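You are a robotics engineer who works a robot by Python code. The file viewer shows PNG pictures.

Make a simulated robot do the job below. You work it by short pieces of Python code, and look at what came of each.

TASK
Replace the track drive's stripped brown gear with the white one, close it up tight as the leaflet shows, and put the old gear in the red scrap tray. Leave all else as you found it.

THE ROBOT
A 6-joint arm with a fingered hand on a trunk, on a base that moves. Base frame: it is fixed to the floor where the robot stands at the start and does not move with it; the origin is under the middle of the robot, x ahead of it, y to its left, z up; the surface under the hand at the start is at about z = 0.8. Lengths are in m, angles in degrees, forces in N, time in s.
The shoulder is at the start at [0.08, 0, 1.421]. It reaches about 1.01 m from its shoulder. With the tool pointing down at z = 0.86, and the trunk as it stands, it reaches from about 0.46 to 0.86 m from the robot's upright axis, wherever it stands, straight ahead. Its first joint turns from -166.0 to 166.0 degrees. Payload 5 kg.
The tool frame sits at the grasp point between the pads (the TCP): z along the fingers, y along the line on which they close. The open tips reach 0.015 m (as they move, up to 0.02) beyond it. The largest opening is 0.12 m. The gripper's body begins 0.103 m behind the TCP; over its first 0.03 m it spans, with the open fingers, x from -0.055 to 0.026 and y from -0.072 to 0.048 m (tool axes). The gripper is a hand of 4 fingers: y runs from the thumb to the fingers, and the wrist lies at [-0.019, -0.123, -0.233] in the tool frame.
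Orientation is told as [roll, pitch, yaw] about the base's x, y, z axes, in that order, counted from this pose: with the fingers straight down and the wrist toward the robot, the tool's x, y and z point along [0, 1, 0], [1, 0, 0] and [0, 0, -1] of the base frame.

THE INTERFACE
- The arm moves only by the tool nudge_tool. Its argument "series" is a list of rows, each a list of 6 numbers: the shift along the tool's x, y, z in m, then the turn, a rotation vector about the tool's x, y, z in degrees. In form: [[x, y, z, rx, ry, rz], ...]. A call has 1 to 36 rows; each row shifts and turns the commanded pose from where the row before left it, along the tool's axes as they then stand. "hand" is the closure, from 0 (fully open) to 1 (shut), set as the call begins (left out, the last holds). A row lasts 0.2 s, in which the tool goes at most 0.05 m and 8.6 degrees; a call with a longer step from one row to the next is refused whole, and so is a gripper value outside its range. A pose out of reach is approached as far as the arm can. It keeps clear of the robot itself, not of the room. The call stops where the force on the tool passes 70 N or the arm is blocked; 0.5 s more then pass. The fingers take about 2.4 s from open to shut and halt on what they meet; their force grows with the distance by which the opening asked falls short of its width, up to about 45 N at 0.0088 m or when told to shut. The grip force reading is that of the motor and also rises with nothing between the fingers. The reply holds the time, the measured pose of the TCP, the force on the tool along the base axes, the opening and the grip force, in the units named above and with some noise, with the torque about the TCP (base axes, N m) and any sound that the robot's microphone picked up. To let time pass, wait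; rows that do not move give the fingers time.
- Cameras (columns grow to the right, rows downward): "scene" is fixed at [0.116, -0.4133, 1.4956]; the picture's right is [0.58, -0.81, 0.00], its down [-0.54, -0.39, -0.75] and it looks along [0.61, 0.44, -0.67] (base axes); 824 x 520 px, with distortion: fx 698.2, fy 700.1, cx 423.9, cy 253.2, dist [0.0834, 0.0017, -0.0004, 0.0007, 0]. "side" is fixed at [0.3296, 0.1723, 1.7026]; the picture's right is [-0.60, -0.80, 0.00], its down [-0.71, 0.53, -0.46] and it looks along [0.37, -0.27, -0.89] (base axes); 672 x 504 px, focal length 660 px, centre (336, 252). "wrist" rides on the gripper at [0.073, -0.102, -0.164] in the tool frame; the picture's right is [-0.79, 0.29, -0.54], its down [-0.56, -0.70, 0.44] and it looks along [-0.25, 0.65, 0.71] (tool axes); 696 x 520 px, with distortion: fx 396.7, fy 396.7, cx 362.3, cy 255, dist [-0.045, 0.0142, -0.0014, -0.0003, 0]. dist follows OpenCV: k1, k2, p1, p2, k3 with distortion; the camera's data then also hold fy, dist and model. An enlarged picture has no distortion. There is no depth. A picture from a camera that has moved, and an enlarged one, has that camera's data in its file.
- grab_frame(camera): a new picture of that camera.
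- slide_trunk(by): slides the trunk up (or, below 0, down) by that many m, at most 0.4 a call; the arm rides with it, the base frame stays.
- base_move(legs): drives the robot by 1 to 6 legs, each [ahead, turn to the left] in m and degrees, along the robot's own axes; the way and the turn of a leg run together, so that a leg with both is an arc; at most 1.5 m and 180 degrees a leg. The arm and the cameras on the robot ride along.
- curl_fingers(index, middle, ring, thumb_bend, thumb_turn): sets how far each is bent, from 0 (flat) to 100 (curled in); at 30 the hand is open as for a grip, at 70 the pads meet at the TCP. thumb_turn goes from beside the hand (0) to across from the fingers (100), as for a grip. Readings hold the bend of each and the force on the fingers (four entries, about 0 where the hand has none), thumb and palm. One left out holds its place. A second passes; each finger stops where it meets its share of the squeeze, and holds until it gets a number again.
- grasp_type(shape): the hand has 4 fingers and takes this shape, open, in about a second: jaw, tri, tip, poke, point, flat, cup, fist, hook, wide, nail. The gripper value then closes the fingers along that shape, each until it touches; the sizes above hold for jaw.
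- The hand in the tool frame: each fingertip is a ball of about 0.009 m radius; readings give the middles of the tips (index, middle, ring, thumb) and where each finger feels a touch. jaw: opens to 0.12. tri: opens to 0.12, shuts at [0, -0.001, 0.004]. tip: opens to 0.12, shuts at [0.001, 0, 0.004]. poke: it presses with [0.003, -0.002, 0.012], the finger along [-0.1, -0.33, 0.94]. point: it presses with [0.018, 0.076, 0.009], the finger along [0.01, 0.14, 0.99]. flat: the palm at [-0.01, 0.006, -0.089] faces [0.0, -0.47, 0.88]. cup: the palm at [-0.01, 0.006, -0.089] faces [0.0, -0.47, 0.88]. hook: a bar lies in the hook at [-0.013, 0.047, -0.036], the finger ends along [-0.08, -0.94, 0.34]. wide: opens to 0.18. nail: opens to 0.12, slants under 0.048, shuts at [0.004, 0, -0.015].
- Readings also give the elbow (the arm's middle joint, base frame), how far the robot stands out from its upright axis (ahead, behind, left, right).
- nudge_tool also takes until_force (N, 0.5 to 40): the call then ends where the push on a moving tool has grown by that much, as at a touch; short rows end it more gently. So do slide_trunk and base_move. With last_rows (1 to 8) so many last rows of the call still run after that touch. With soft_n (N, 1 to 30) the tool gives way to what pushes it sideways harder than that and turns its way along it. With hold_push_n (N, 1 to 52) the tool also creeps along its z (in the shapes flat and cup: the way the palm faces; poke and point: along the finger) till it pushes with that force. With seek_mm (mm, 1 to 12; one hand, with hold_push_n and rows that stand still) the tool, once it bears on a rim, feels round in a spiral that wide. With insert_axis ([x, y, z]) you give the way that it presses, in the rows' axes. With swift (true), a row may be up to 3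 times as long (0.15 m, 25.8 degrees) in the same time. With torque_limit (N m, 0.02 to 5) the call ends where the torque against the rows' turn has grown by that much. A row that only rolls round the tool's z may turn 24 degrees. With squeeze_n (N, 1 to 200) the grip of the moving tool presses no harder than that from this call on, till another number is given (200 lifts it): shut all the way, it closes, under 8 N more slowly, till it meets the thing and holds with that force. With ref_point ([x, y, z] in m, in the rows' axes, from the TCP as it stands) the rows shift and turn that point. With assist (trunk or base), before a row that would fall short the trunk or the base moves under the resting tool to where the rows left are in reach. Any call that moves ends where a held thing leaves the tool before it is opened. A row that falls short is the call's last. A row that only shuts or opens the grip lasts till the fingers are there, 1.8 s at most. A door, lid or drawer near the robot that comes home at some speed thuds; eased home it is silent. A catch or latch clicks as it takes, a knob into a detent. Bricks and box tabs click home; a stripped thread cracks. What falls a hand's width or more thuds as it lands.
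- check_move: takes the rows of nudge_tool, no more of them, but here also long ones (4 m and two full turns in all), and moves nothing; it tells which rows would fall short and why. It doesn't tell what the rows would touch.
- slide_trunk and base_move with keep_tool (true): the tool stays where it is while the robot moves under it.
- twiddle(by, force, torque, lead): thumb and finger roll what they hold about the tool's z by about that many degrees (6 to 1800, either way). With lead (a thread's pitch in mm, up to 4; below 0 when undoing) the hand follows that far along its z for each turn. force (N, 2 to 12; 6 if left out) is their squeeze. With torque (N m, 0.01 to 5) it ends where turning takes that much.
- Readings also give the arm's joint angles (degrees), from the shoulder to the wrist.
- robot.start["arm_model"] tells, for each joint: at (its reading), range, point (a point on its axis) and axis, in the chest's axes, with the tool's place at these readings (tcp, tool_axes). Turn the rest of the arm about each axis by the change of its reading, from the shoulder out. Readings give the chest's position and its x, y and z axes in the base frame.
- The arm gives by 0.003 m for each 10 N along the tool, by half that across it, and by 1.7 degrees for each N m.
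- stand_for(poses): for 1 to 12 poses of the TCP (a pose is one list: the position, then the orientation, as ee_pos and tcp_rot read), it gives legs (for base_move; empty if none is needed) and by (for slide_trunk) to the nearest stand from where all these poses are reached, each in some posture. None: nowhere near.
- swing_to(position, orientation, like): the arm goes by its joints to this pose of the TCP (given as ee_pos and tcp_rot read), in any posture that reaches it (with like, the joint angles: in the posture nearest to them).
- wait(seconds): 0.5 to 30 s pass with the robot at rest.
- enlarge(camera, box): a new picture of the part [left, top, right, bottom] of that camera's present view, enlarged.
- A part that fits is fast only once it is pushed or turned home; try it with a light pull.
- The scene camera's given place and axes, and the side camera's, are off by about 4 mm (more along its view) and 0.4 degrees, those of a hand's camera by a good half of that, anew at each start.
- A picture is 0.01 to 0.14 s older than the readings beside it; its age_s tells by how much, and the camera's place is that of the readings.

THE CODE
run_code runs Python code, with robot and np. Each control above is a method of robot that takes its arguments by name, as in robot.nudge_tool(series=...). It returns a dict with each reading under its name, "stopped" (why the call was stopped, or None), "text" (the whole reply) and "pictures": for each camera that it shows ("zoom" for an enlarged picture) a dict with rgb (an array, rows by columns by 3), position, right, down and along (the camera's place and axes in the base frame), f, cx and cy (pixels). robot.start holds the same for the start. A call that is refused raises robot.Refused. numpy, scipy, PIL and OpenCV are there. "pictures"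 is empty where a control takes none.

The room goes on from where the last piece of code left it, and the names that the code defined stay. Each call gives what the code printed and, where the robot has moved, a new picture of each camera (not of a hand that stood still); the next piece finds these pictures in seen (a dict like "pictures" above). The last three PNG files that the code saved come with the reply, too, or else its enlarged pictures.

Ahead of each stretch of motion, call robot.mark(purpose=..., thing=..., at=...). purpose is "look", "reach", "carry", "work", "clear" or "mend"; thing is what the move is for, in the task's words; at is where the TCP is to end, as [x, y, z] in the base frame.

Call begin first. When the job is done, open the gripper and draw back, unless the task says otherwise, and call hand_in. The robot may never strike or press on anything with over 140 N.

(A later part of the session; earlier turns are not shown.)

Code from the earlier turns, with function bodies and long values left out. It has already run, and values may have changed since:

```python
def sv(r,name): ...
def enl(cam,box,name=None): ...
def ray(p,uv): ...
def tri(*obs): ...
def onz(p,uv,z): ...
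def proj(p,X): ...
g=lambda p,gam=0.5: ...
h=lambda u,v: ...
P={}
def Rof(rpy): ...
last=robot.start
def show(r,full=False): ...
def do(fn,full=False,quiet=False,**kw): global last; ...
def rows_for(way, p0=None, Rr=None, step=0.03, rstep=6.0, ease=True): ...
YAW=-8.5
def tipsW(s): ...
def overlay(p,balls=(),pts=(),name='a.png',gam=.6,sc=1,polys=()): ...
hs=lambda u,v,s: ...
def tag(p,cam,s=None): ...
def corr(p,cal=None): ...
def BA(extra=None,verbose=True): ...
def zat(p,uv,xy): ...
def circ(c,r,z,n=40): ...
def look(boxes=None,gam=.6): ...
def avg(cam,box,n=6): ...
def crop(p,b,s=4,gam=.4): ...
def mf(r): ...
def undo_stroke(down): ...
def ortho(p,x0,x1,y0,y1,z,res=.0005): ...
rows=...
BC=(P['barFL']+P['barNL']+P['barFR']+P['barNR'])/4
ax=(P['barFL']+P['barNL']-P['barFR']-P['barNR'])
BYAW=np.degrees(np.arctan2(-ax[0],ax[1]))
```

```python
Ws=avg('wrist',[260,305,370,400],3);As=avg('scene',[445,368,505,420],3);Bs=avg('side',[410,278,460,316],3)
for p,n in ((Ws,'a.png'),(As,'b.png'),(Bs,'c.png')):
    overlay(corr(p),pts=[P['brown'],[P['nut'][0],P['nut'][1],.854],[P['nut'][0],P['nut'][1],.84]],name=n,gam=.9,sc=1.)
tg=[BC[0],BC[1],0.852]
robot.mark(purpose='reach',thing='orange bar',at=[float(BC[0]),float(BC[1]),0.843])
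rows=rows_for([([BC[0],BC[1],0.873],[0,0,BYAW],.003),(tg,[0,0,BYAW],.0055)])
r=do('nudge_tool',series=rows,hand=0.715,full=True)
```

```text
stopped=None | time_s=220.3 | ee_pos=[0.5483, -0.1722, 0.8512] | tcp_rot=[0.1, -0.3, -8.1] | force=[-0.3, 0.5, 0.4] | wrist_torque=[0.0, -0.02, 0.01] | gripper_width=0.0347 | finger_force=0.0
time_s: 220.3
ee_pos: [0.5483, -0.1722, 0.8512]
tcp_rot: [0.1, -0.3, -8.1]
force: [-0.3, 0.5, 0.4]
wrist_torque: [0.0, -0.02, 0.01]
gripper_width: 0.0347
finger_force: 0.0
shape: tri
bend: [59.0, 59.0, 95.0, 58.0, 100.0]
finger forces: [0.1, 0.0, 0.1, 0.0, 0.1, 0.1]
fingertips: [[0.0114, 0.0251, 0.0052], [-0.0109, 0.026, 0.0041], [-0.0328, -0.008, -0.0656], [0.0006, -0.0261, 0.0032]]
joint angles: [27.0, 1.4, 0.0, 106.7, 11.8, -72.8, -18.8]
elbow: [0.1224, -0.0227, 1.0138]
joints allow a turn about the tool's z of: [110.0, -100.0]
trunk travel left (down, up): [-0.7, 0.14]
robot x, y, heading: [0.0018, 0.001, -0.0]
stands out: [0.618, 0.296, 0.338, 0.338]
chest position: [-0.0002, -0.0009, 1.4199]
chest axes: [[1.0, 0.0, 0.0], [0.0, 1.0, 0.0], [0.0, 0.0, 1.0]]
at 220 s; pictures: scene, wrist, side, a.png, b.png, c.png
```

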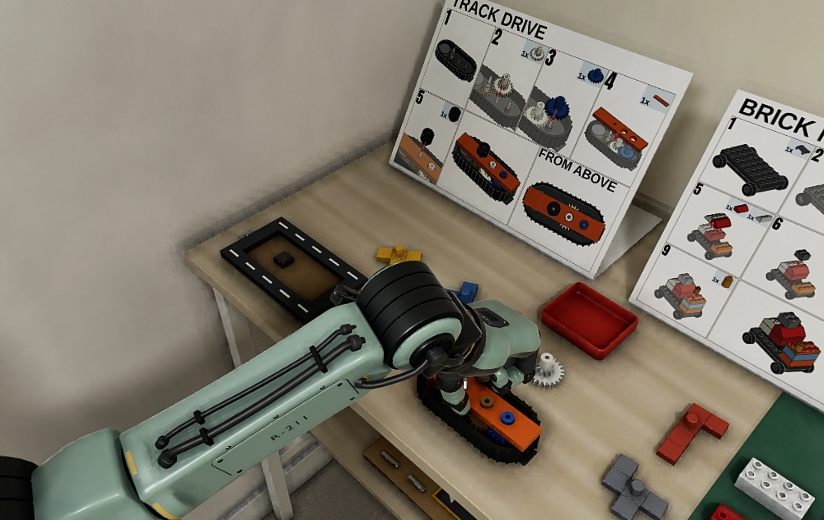

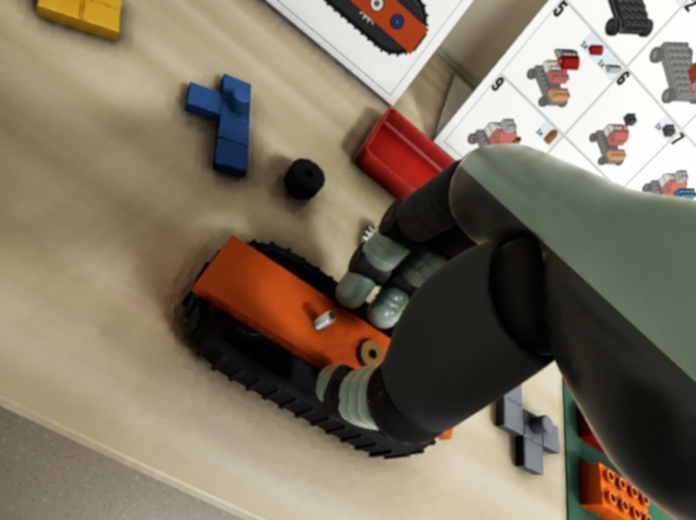

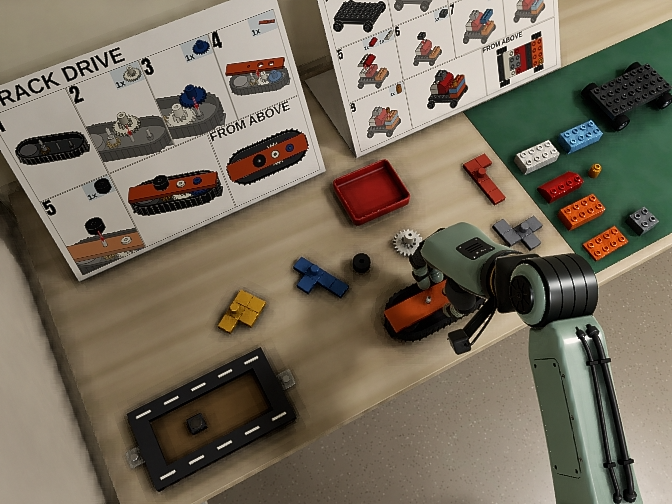

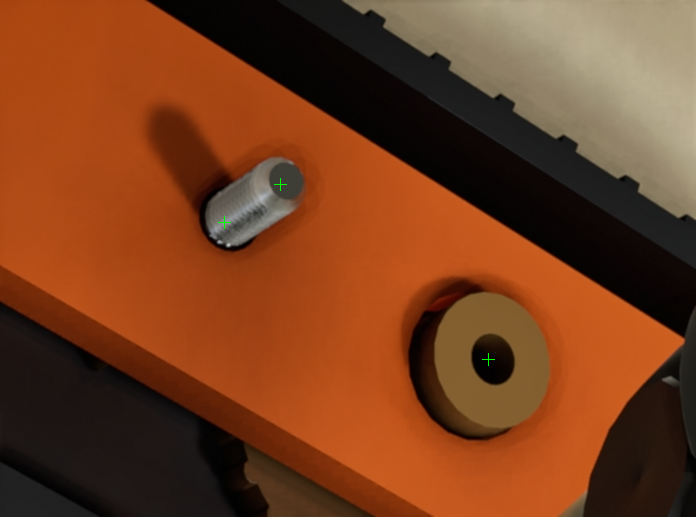

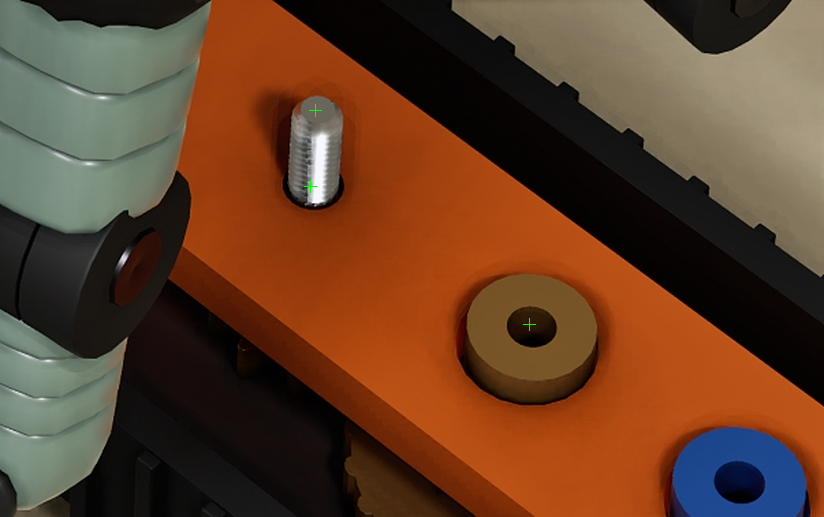

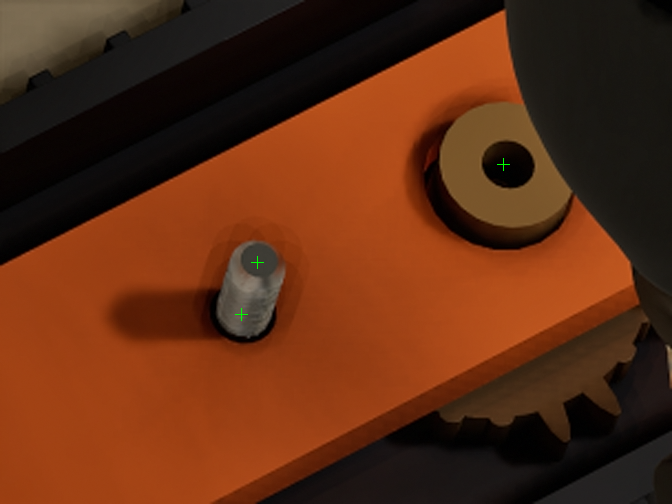

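```python
P['stud']=tri((corr(As),(318,110)),(corr(Bs),(259,259)),(corr(Ws),(286,181)))[0];print(P['stud'])
r=do('nudge_tool',series=[[0,0,.002,0,0,0]]*7,until_force=3.5,full=True)
L=look({'wrist':[280,260,430,410]})
```

```text
[ 0.5506 -0.1544  0.8542]
stopped=stopped in row 5: the force on the tool changed by as much as was asked; the commanded pose now lies on the row's line, as far along as the tool got | time_s=221.8 | ee_pos=[0.5479, -0.1746, 0.8469] | tcp_rot=[0.1, -0.3, -8.1] | force=[-0.1, -0.4, 0.5] | wrist_torque=[0.01, -0.01, -0.02] | gripper_width=0.0337 | finger_force=0.0
time_s: 221.8
ee_pos: [0.5479, -0.1746, 0.8469]
tcp_rot: [0.1, -0.3, -8.1]
force: [-0.1, -0.4, 0.5]
wrist_torque: [0.01, -0.01, -0.02]
gripper_width: 0.0337
finger_force: 0.0
shape: tri
bend: [58.0, 58.0, 95.0, 58.0, 100.0]
finger forces: [0.0, 0.0, 0.0, 0.0, 0.6, 0.1]
fingertips: [[0.0109, 0.0266, 0.005], [-0.0119, 0.0255, 0.0053], [-0.0316, -0.0072, -0.0655], [0.0001, -0.0266, 0.003]]
touch: [-, -, -, [0.0049, -0.0312, 0.0147]]
joint angles: [27.1, 1.4, 0.0, 106.0, 11.9, -72.2, -19.0]
elbow: [0.1224, -0.0227, 1.0138]
joints allow a turn about the tool's z of: [110.0, -100.0]
trunk travel left (down, up): [-0.7, 0.14]
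robot x, y, heading: [0.0018, 0.001, -0.0]
stands out: [0.618, 0.296, 0.338, 0.338]
chest position: [-0.0005, -0.0009, 1.4199]
chest axes: [[1.0, 0.0, 0.0002], [0.0, 1.0, 0.0], [-0.0002, 0.0, 1.0]]
stopped in row 5: the force on the tool changed by as much as was asked; the commanded pose now lies on the row's line, as far along as the tool got
at 222 s; pictures: scene, wrist, side, a.png, b.png, c.png
```

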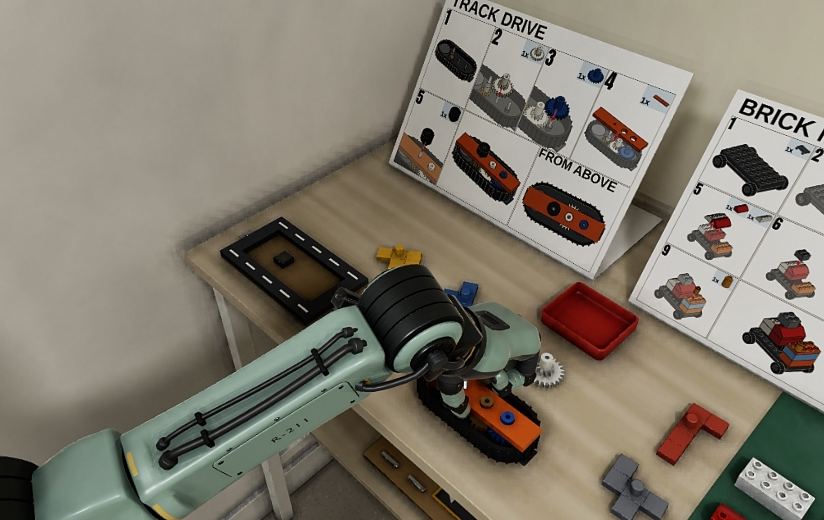

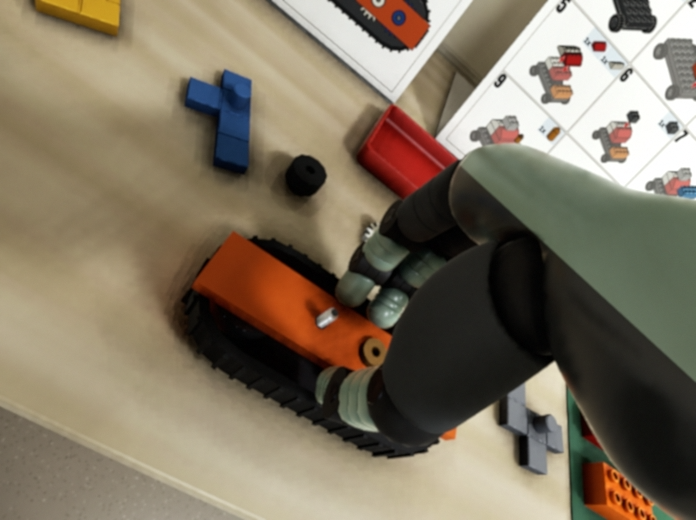

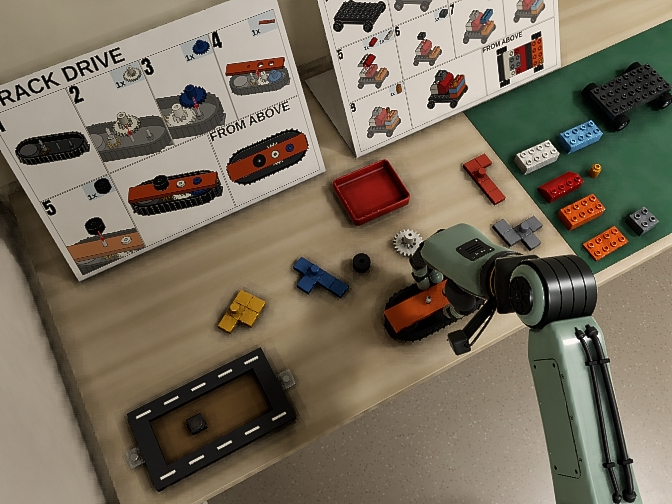

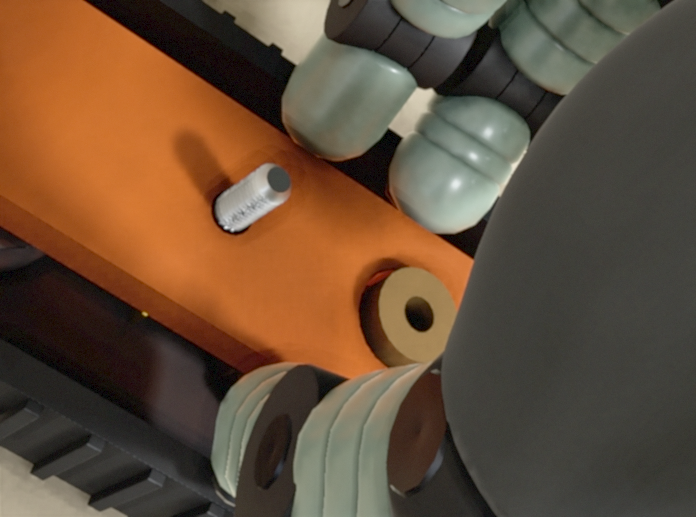

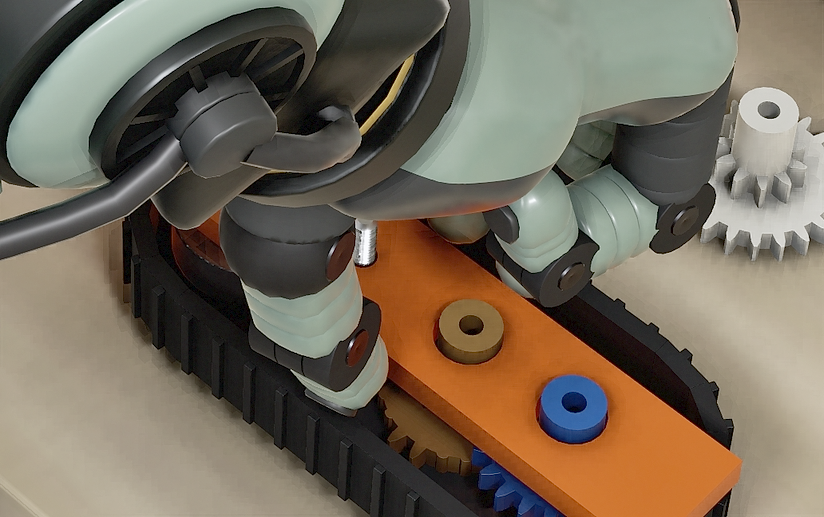

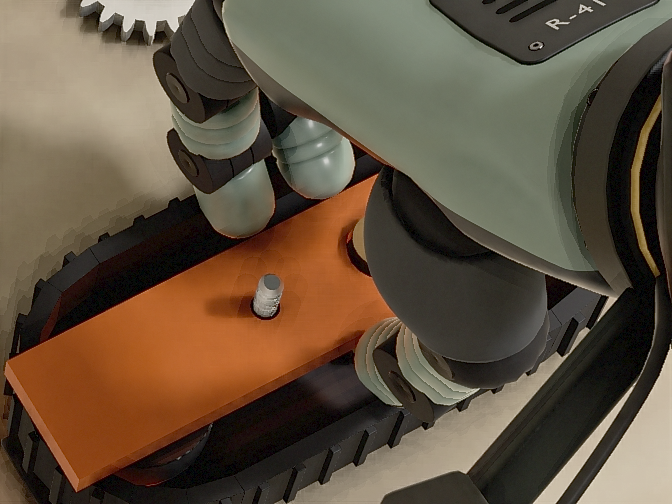

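```python
r=do('nudge_tool',series=[[0.001,0.0005,-.0003,0,0,0]],hand=0.752)
print(r['fingertips'],r['finger forces'])
r=do('nudge_tool',series=[[0,0,.0015,0,0,0]]*6,until_force=4,full=True)
L=look({'wrist':[280,260,430,410]})
```

```text
stopped=None | time_s=222.6 | ee_pos=[0.5467, -0.1722, 0.8483] | tcp_rot=[0.0, 0.4, -8.1] | force=[0.1, -0.3, 1.3] | wrist_torque=[0.05, 0.07, -0.02] | gripper_width=0.0294 | finger_force=4.8
[[0.0108, 0.0239, 0.0047], [-0.0117, 0.0231, 0.0047], [-0.0314, -0.0079, -0.0668], [0.0002, -0.0236, 0.0035]] [1.2, 1.1, 0.1, 0.1, 2.7, 0.1]
stopped=stopped in row 3: the force on the tool changed by as much as was asked; the commanded pose now lies on the row's line, as far along as the tool got | time_s=223.6 | ee_pos=[0.5493, -0.1729, 0.8491] | tcp_rot=[-0.1, 0.1, -8.1] | force=[0.5, -0.1, 2.5] | wrist_torque=[0.03, 0.01, -0.01] | gripper_width=0.0278 | finger_force=4.6
time_s: 223.6
ee_pos: [0.5493, -0.1729, 0.8491]
tcp_rot: [-0.1, 0.1, -8.1]
force: [0.5, -0.1, 2.5]
wrist_torque: [0.03, 0.01, -0.01]
gripper_width: 0.0278
finger_force: 4.6
shape: tri
bend: [61.0, 62.0, 100.0, 60.0, 100.0]
finger forces: [2.0, 2.2, 0.0, 0.0, 3.7, 0.1]
fingertips: [[0.0111, 0.022, 0.0048], [-0.0108, 0.022, 0.0045], [-0.0333, -0.0069, -0.0756], [-0.0006, -0.022, 0.0024]]
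touch: [[0.0112, 0.017, 0.0097], [-0.0116, 0.0175, 0.0087], -, [0.0008, -0.0169, 0.0102]]
joint angles: [26.8, 1.8, 0.0, 106.1, 11.5, -72.9, -18.6]
elbow: [0.127, -0.023, 1.016]
joints allow a turn about the tool's z of: [110.0, -100.0]
trunk travel left (down, up): [-0.7, 0.14]
robot x, y, heading: [0.0018, 0.001, -0.0]
stands out: [0.616, 0.296, 0.338, 0.338]
chest position: [-0.0006, -0.0008, 1.4199]
chest axes: [[1.0, 0.0, 0.0002], [0.0, 1.0, -0.0001], [-0.0002, 0.0001, 1.0]]
stopped in row 3: the force on the tool changed by as much as was asked; the commanded pose now lies on the row's line, as far along as the tool got
at 224 s; pictures: scene, wrist, side, a.png, b.png, c.png
```

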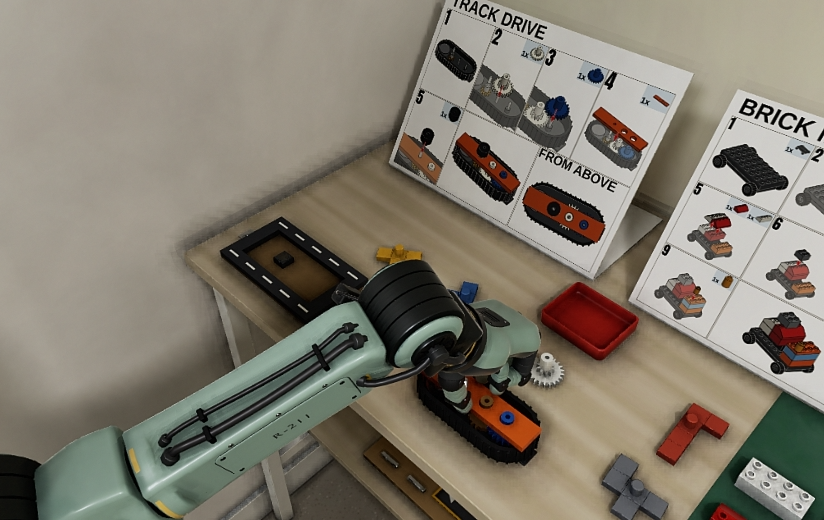

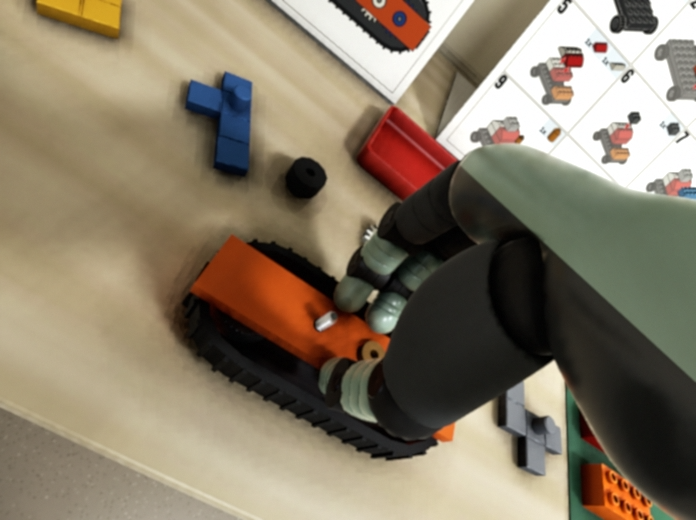

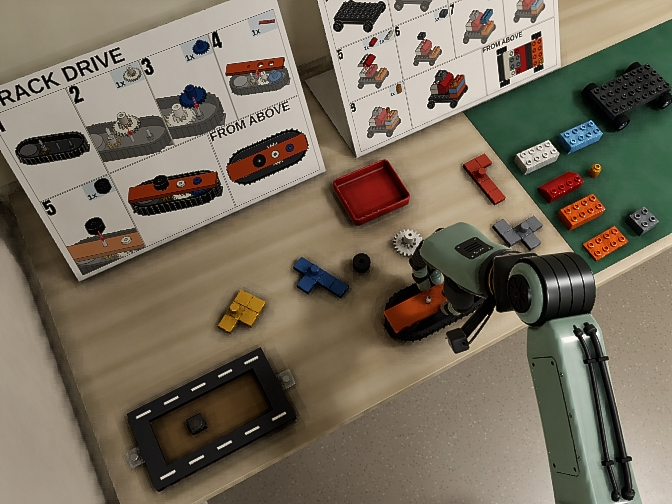

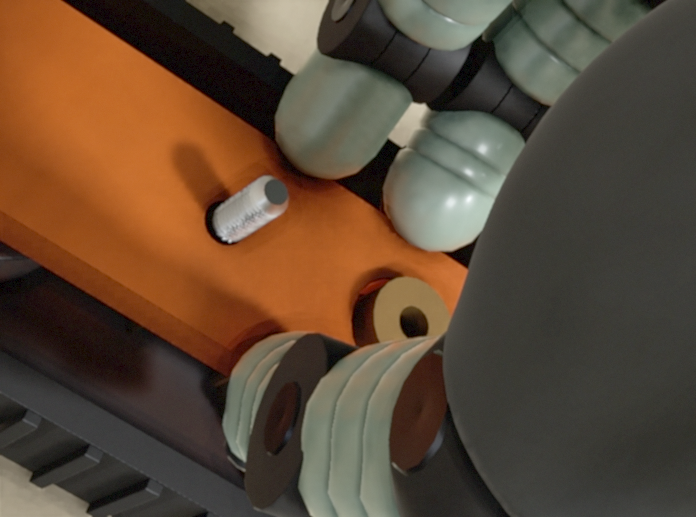

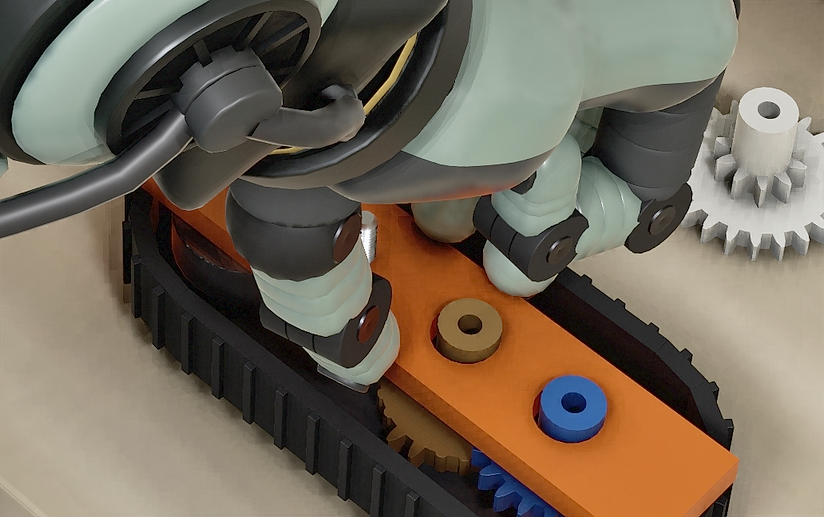

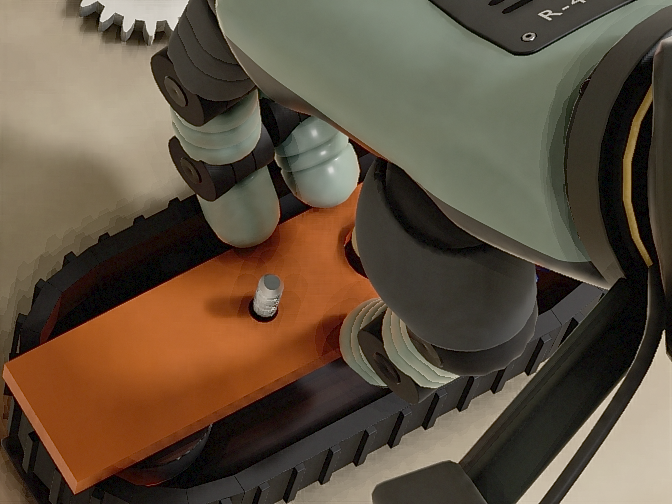

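```python
r=do('nudge_tool',series=[[0]*6]*8,hand=0.722,hold_push_n=4,full=True)
L=look({'wrist':[280,260,430,410]})
```

```text
stopped=None | time_s=225.7 | ee_pos=[0.5486, -0.1716, 0.8451] | tcp_rot=[-0.1, 0.2, -8.1] | force=[0.5, -0.4, 3.5] | wrist_torque=[0.01, 0.04, 0.02] | gripper_width=0.033 | finger_force=0.1
time_s: 225.7
ee_pos: [0.5486, -0.1716, 0.8451]
tcp_rot: [-0.1, 0.2, -8.1]
force: [0.5, -0.4, 3.5]
mean force: [0.31, 0.07, 1.58]
wrist_torque: [0.01, 0.04, 0.02]
gripper_width: 0.033
finger_force: 0.1
shape: tri
bend: [59.0, 59.0, 100.0, 58.0, 100.0]
finger forces: [0.6, 0.7, 0.0, 0.0, 3.9, 0.0]
fingertips: [[0.011, 0.0252, 0.0048], [-0.0103, 0.0256, 0.005], [-0.0333, -0.0069, -0.0756], [0.0002, -0.0249, 0.0037]]
touch: [[0.0111, 0.0164, 0.0046], [-0.0109, 0.0169, 0.0046], -, [0.0024, -0.0232, 0.008]]
joint angles: [26.8, 1.7, 0.0, 105.5, 11.6, -72.2, -18.8]
elbow: [0.1256, -0.0236, 1.0147]
joints allow a turn about the tool's z of: [110.0, -100.0]
trunk travel left (down, up): [-0.7, 0.14]
robot x, y, heading: [0.0018, 0.001, -0.0]
stands out: [0.618, 0.296, 0.338, 0.338]
chest position: [-0.0006, -0.0009, 1.4199]
chest axes: [[1.0, 0.0, 0.0002], [0.0, 1.0, 0.0], [-0.0002, 0.0, 1.0]]
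at 226 s; pictures: scene, wrist, side, a.png, b.png, c.png
```

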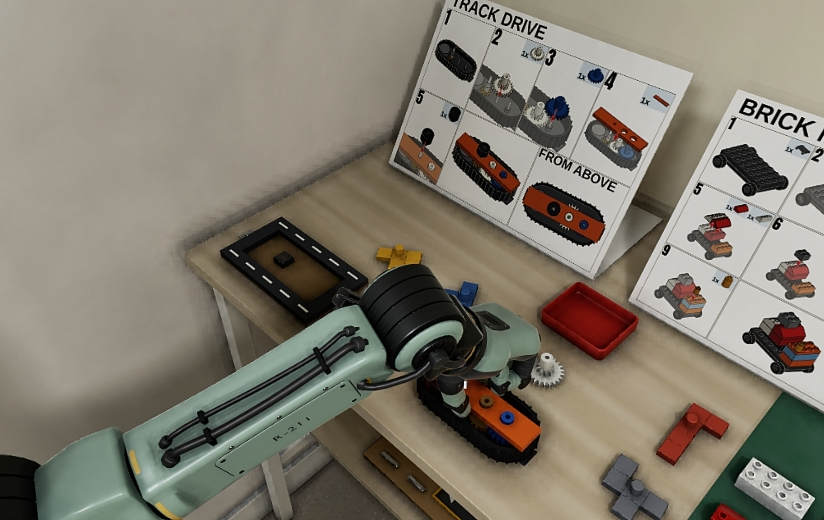

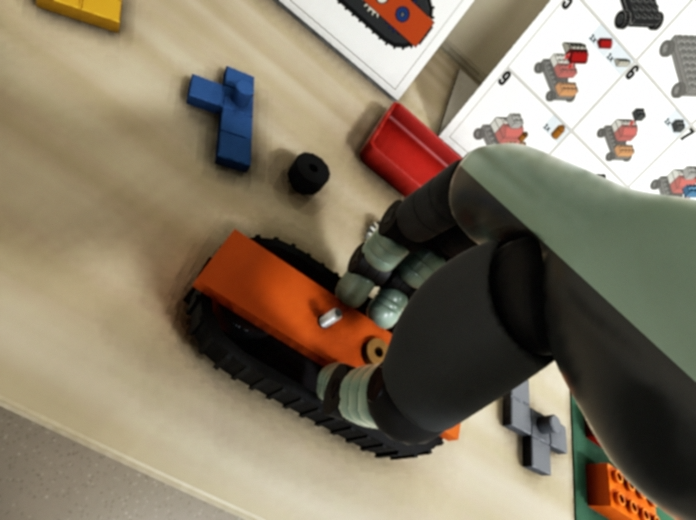

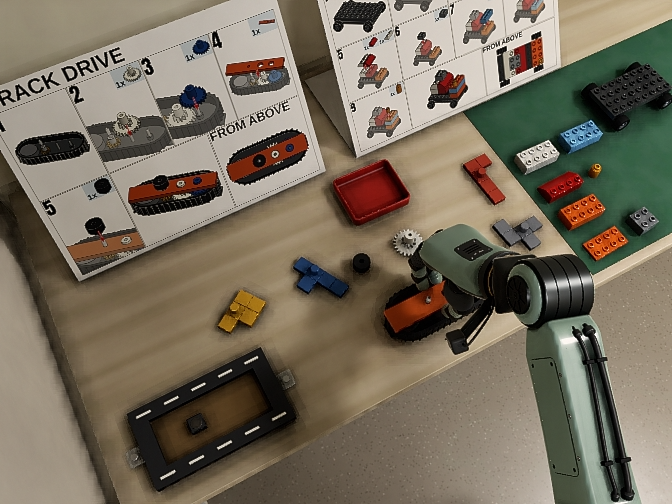

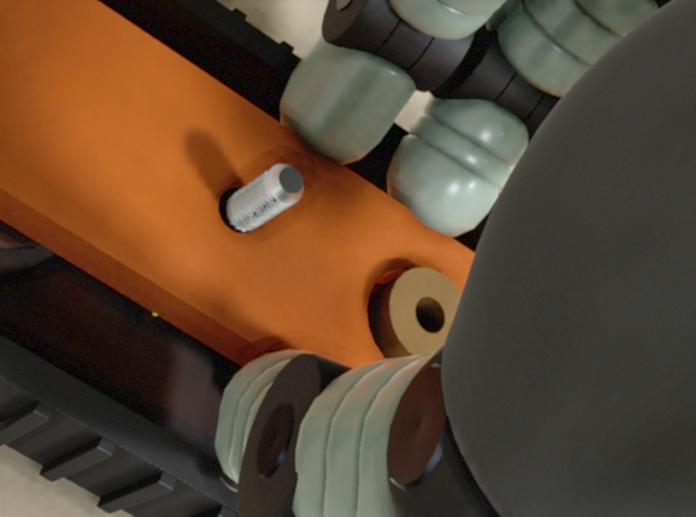

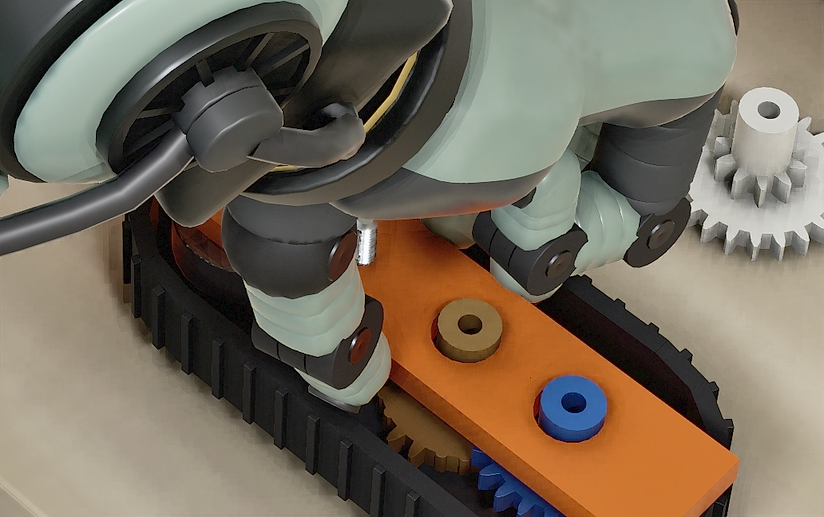

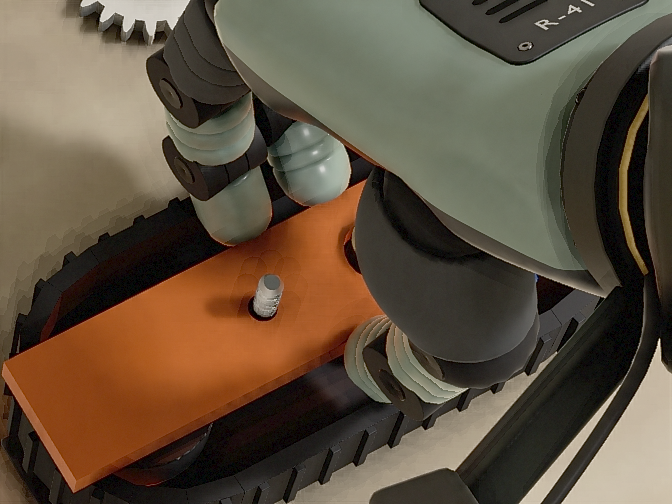

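```python
r=do('nudge_tool',series=[[0]*6]*4,hand=1,squeeze_n=10,hold_push_n=4,full=True)
stBarGrip={k:last[k] for k in ['ee_pos','tcp_rot','fingertips']}
L=look({'wrist':[280,260,430,410]})
```

```text
stopped=None | time_s=226.9 | ee_pos=[0.5485, -0.1717, 0.8447] | tcp_rot=[-0.1, 0.2, -8.1] | force=[0.5, -0.5, 4.3] | wrist_torque=[0.01, 0.1, -0.03] | gripper_width=0.0309 | finger_force=9.8
time_s: 226.9
ee_pos: [0.5485, -0.1717, 0.8447]
tcp_rot: [-0.1, 0.2, -8.1]
force: [0.5, -0.5, 4.3]
mean force: [-0.14, -0.24, 3.68]
wrist_torque: [0.01, 0.1, -0.03]
gripper_width: 0.0309
finger_force: 9.8
shape: tri
bend: [60.0, 60.0, 100.0, 60.0, 100.0]
finger forces: [4.7, 4.3, 0.0, 0.0, 9.6, 0.1]
fingertips: [[0.0121, 0.024, 0.005], [-0.011, 0.0233, 0.004], [-0.0331, -0.0065, -0.0774], [0.0003, -0.0231, 0.003]]
touch: [[0.0123, 0.017, 0.0054], [-0.0116, 0.0166, 0.004], -, [-0.0002, -0.0172, 0.0048]]
joint angles: [26.8, 1.7, 0.0, 105.4, 11.6, -72.2, -18.8]
elbow: [0.1256, -0.0236, 1.0147]
joints allow a turn about the tool's z of: [110.0, -100.0]
trunk travel left (down, up): [-0.7, 0.14]
robot x, y, heading: [0.0018, 0.001, -0.0]
stands out: [0.618, 0.296, 0.338, 0.338]
chest position: [-0.0007, -0.0008, 1.4199]
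chest axes: [[1.0, 0.0, 0.0003], [0.0, 1.0, 0.0], [-0.0003, 0.0, 1.0]]
at 227 s; pictures: scene, wrist, side, a.png, b.png, c.png
```

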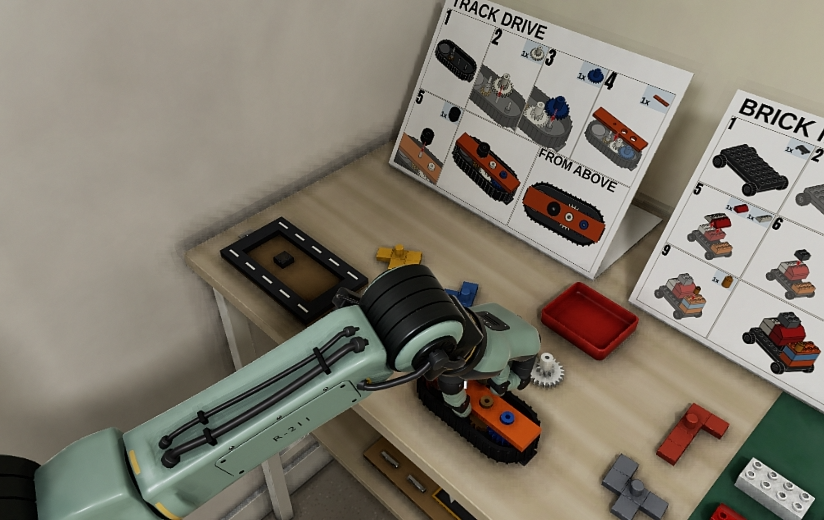

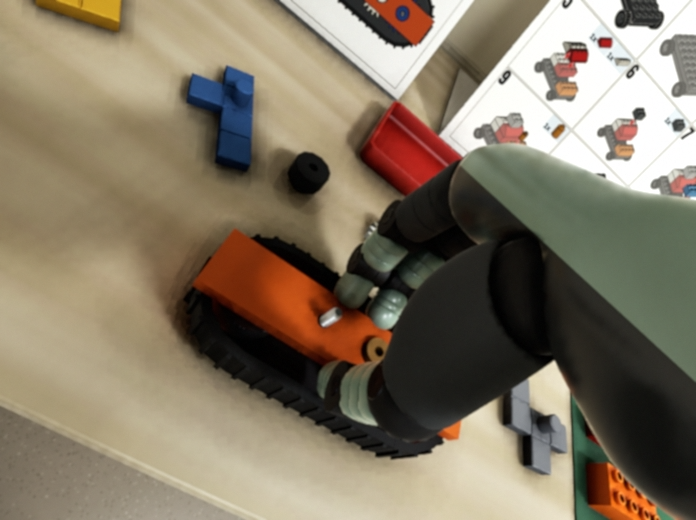

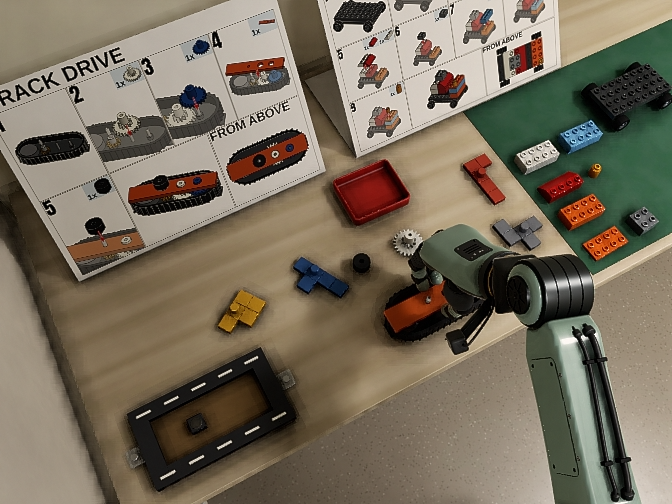

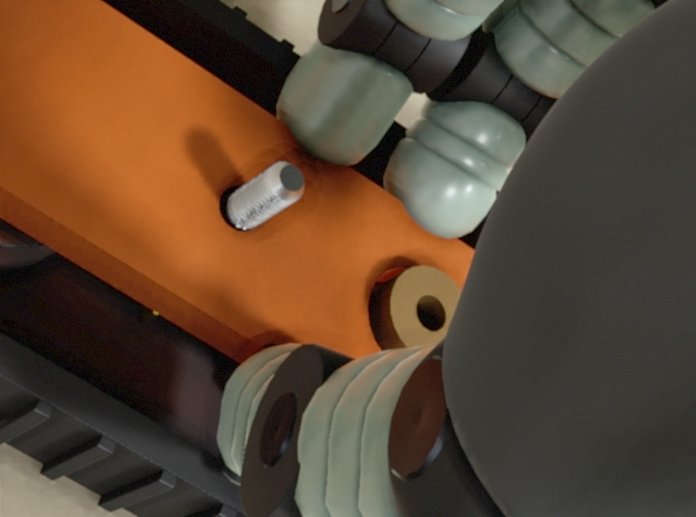

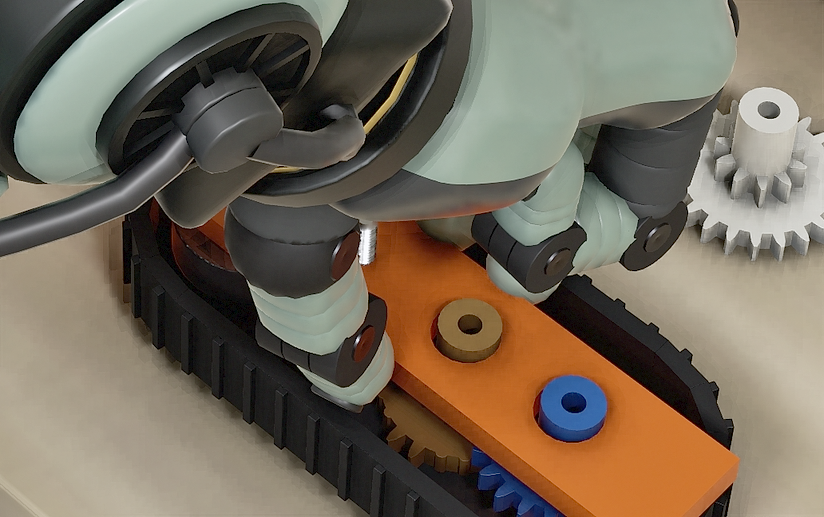

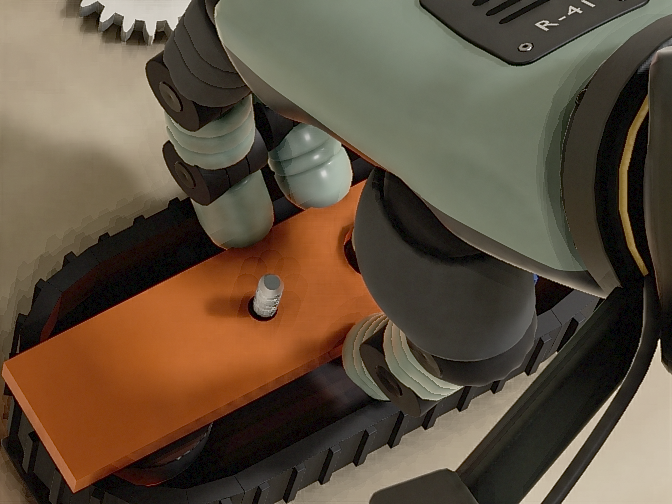

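```python
BARPARK=[0.585,-0.005]
robot.mark(purpose='carry',thing='orange bar',at=[0.585,-0.005,0.815])
r=do('nudge_tool',series=[[0,0,-.002,0,0,0]]*3+[[0,0,-.004,0,0,0]]*7,until_force=8,full=True)
L=look({'wrist':[180,210,480,470],'scene':[405,325,555,470],'side':[375,250,500,345]})
```

```text
stopped=stopped in row 10: the held thing left the tool; the commanded pose is now the measured one | time_s=229.7 | ee_pos=[0.5479, -0.1722, 0.8755] | tcp_rot=[-0.1, 0.2, -8.1] | force=[0.5, 0.1, -0.2] | wrist_torque=[-0.01, -0.01, -0.03] | gripper_width=0.0087 | finger_force=0.1
time_s: 229.7
ee_pos: [0.5479, -0.1722, 0.8755]
tcp_rot: [-0.1, 0.2, -8.1]
force: [0.5, 0.1, -0.2]
wrist_torque: [-0.01, -0.01, -0.03]
gripper_width: 0.0087
finger_force: 0.1
shape: tri
bend: [66.0, 67.0, 95.0, 67.0, 100.0]
finger forces: [0.1, 0.0, 0.0, 0.0, 0.0, 0.1]
fingertips: [[0.01, 0.0153, 0.0049], [-0.0111, 0.0134, 0.0045], [-0.033, -0.0089, -0.0661], [-0.0001, -0.0144, 0.0043]]
joint angles: [26.8, 2.7, 0.0, 109.7, 11.3, -77.3, -17.7]
elbow: [0.1291, -0.0237, 1.0161]
joints allow a turn about the tool's z of: [100.0, -90.0]
trunk travel left (down, up): [-0.7, 0.14]
robot x, y, heading: [0.0018, 0.001, -0.0]
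stands out: [0.609, 0.296, 0.338, 0.338]
chest position: [-0.0003, -0.0011, 1.4199]
chest axes: [[1.0, -0.0001, 0.0], [0.0001, 1.0, 0.0001], [0.0, -0.0001, 1.0]]
stopped in row 10: the held thing left the tool; the commanded pose is now the measured one
at 230 s; pictures: scene, wrist, side, a.png, b.png, c.png
```

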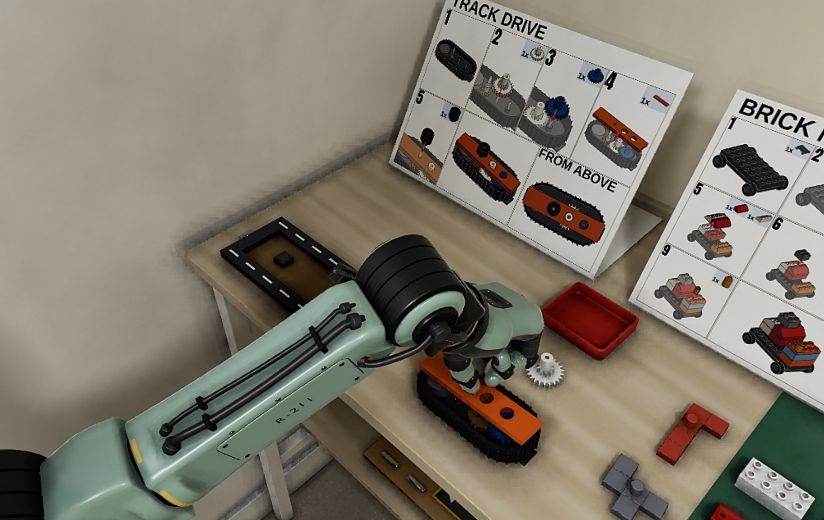

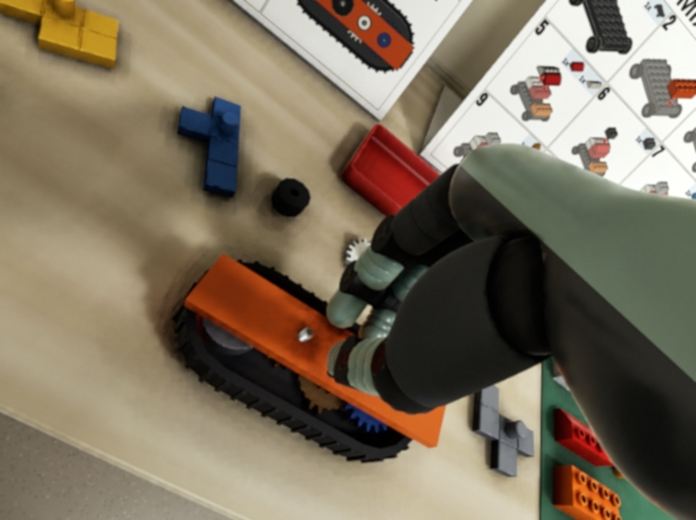

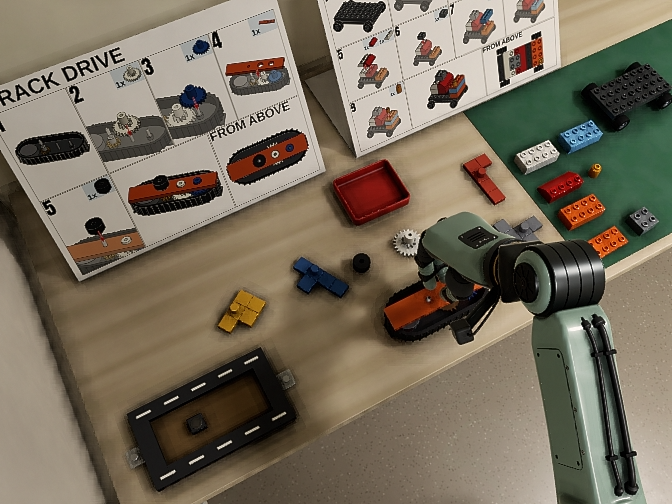

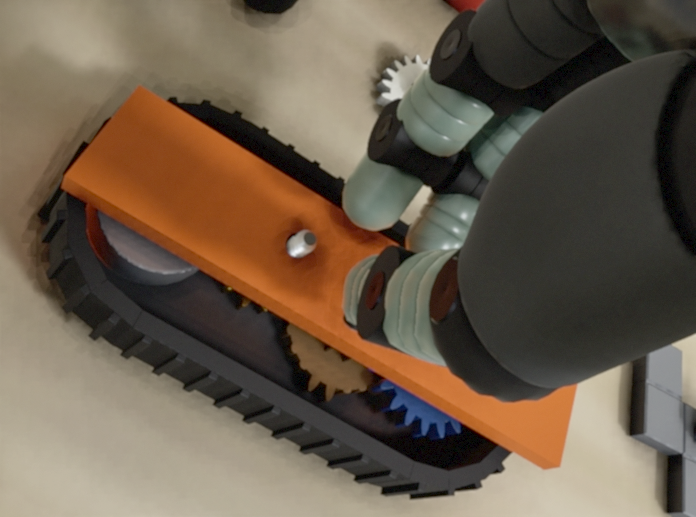

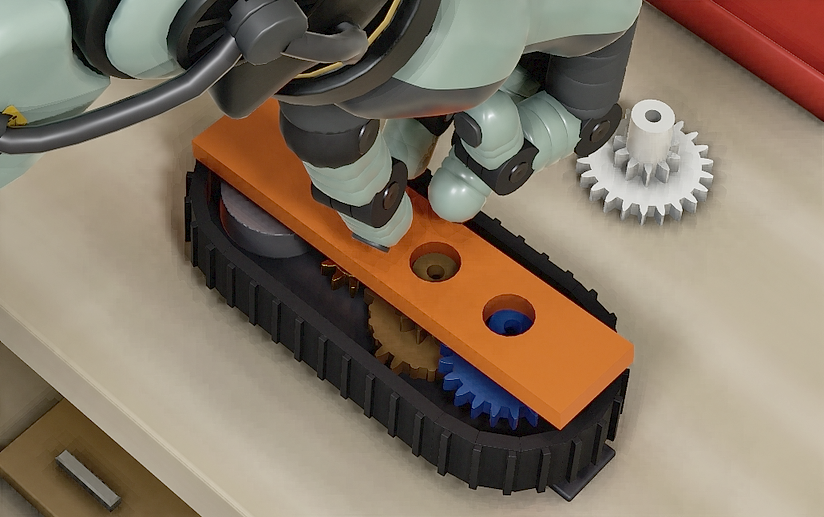

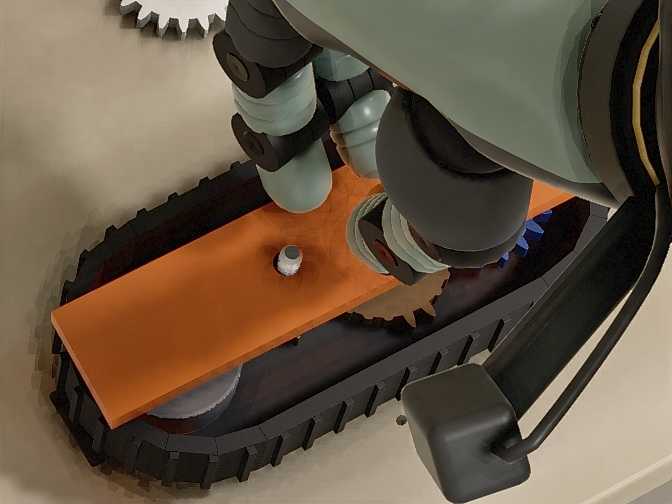

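```python
Wb=avg('wrist',[170,235,470,465],2);Ab=avg('scene',[410,335,550,455],2);Bb=avg('side',[378,270,458,340],2)
for p,n in ((Wb,'a.png'),(Ab,'b.png'),(Bb,'c.png')):
    overlay(corr(p),pts=[P[k] for k in ('brown','blue','stud','barFL','barNL','barFR','barNR')],name=n,gam=.7,sc=2)
```

```text
at 230 s; pictures: a.png, b.png, c.png
```

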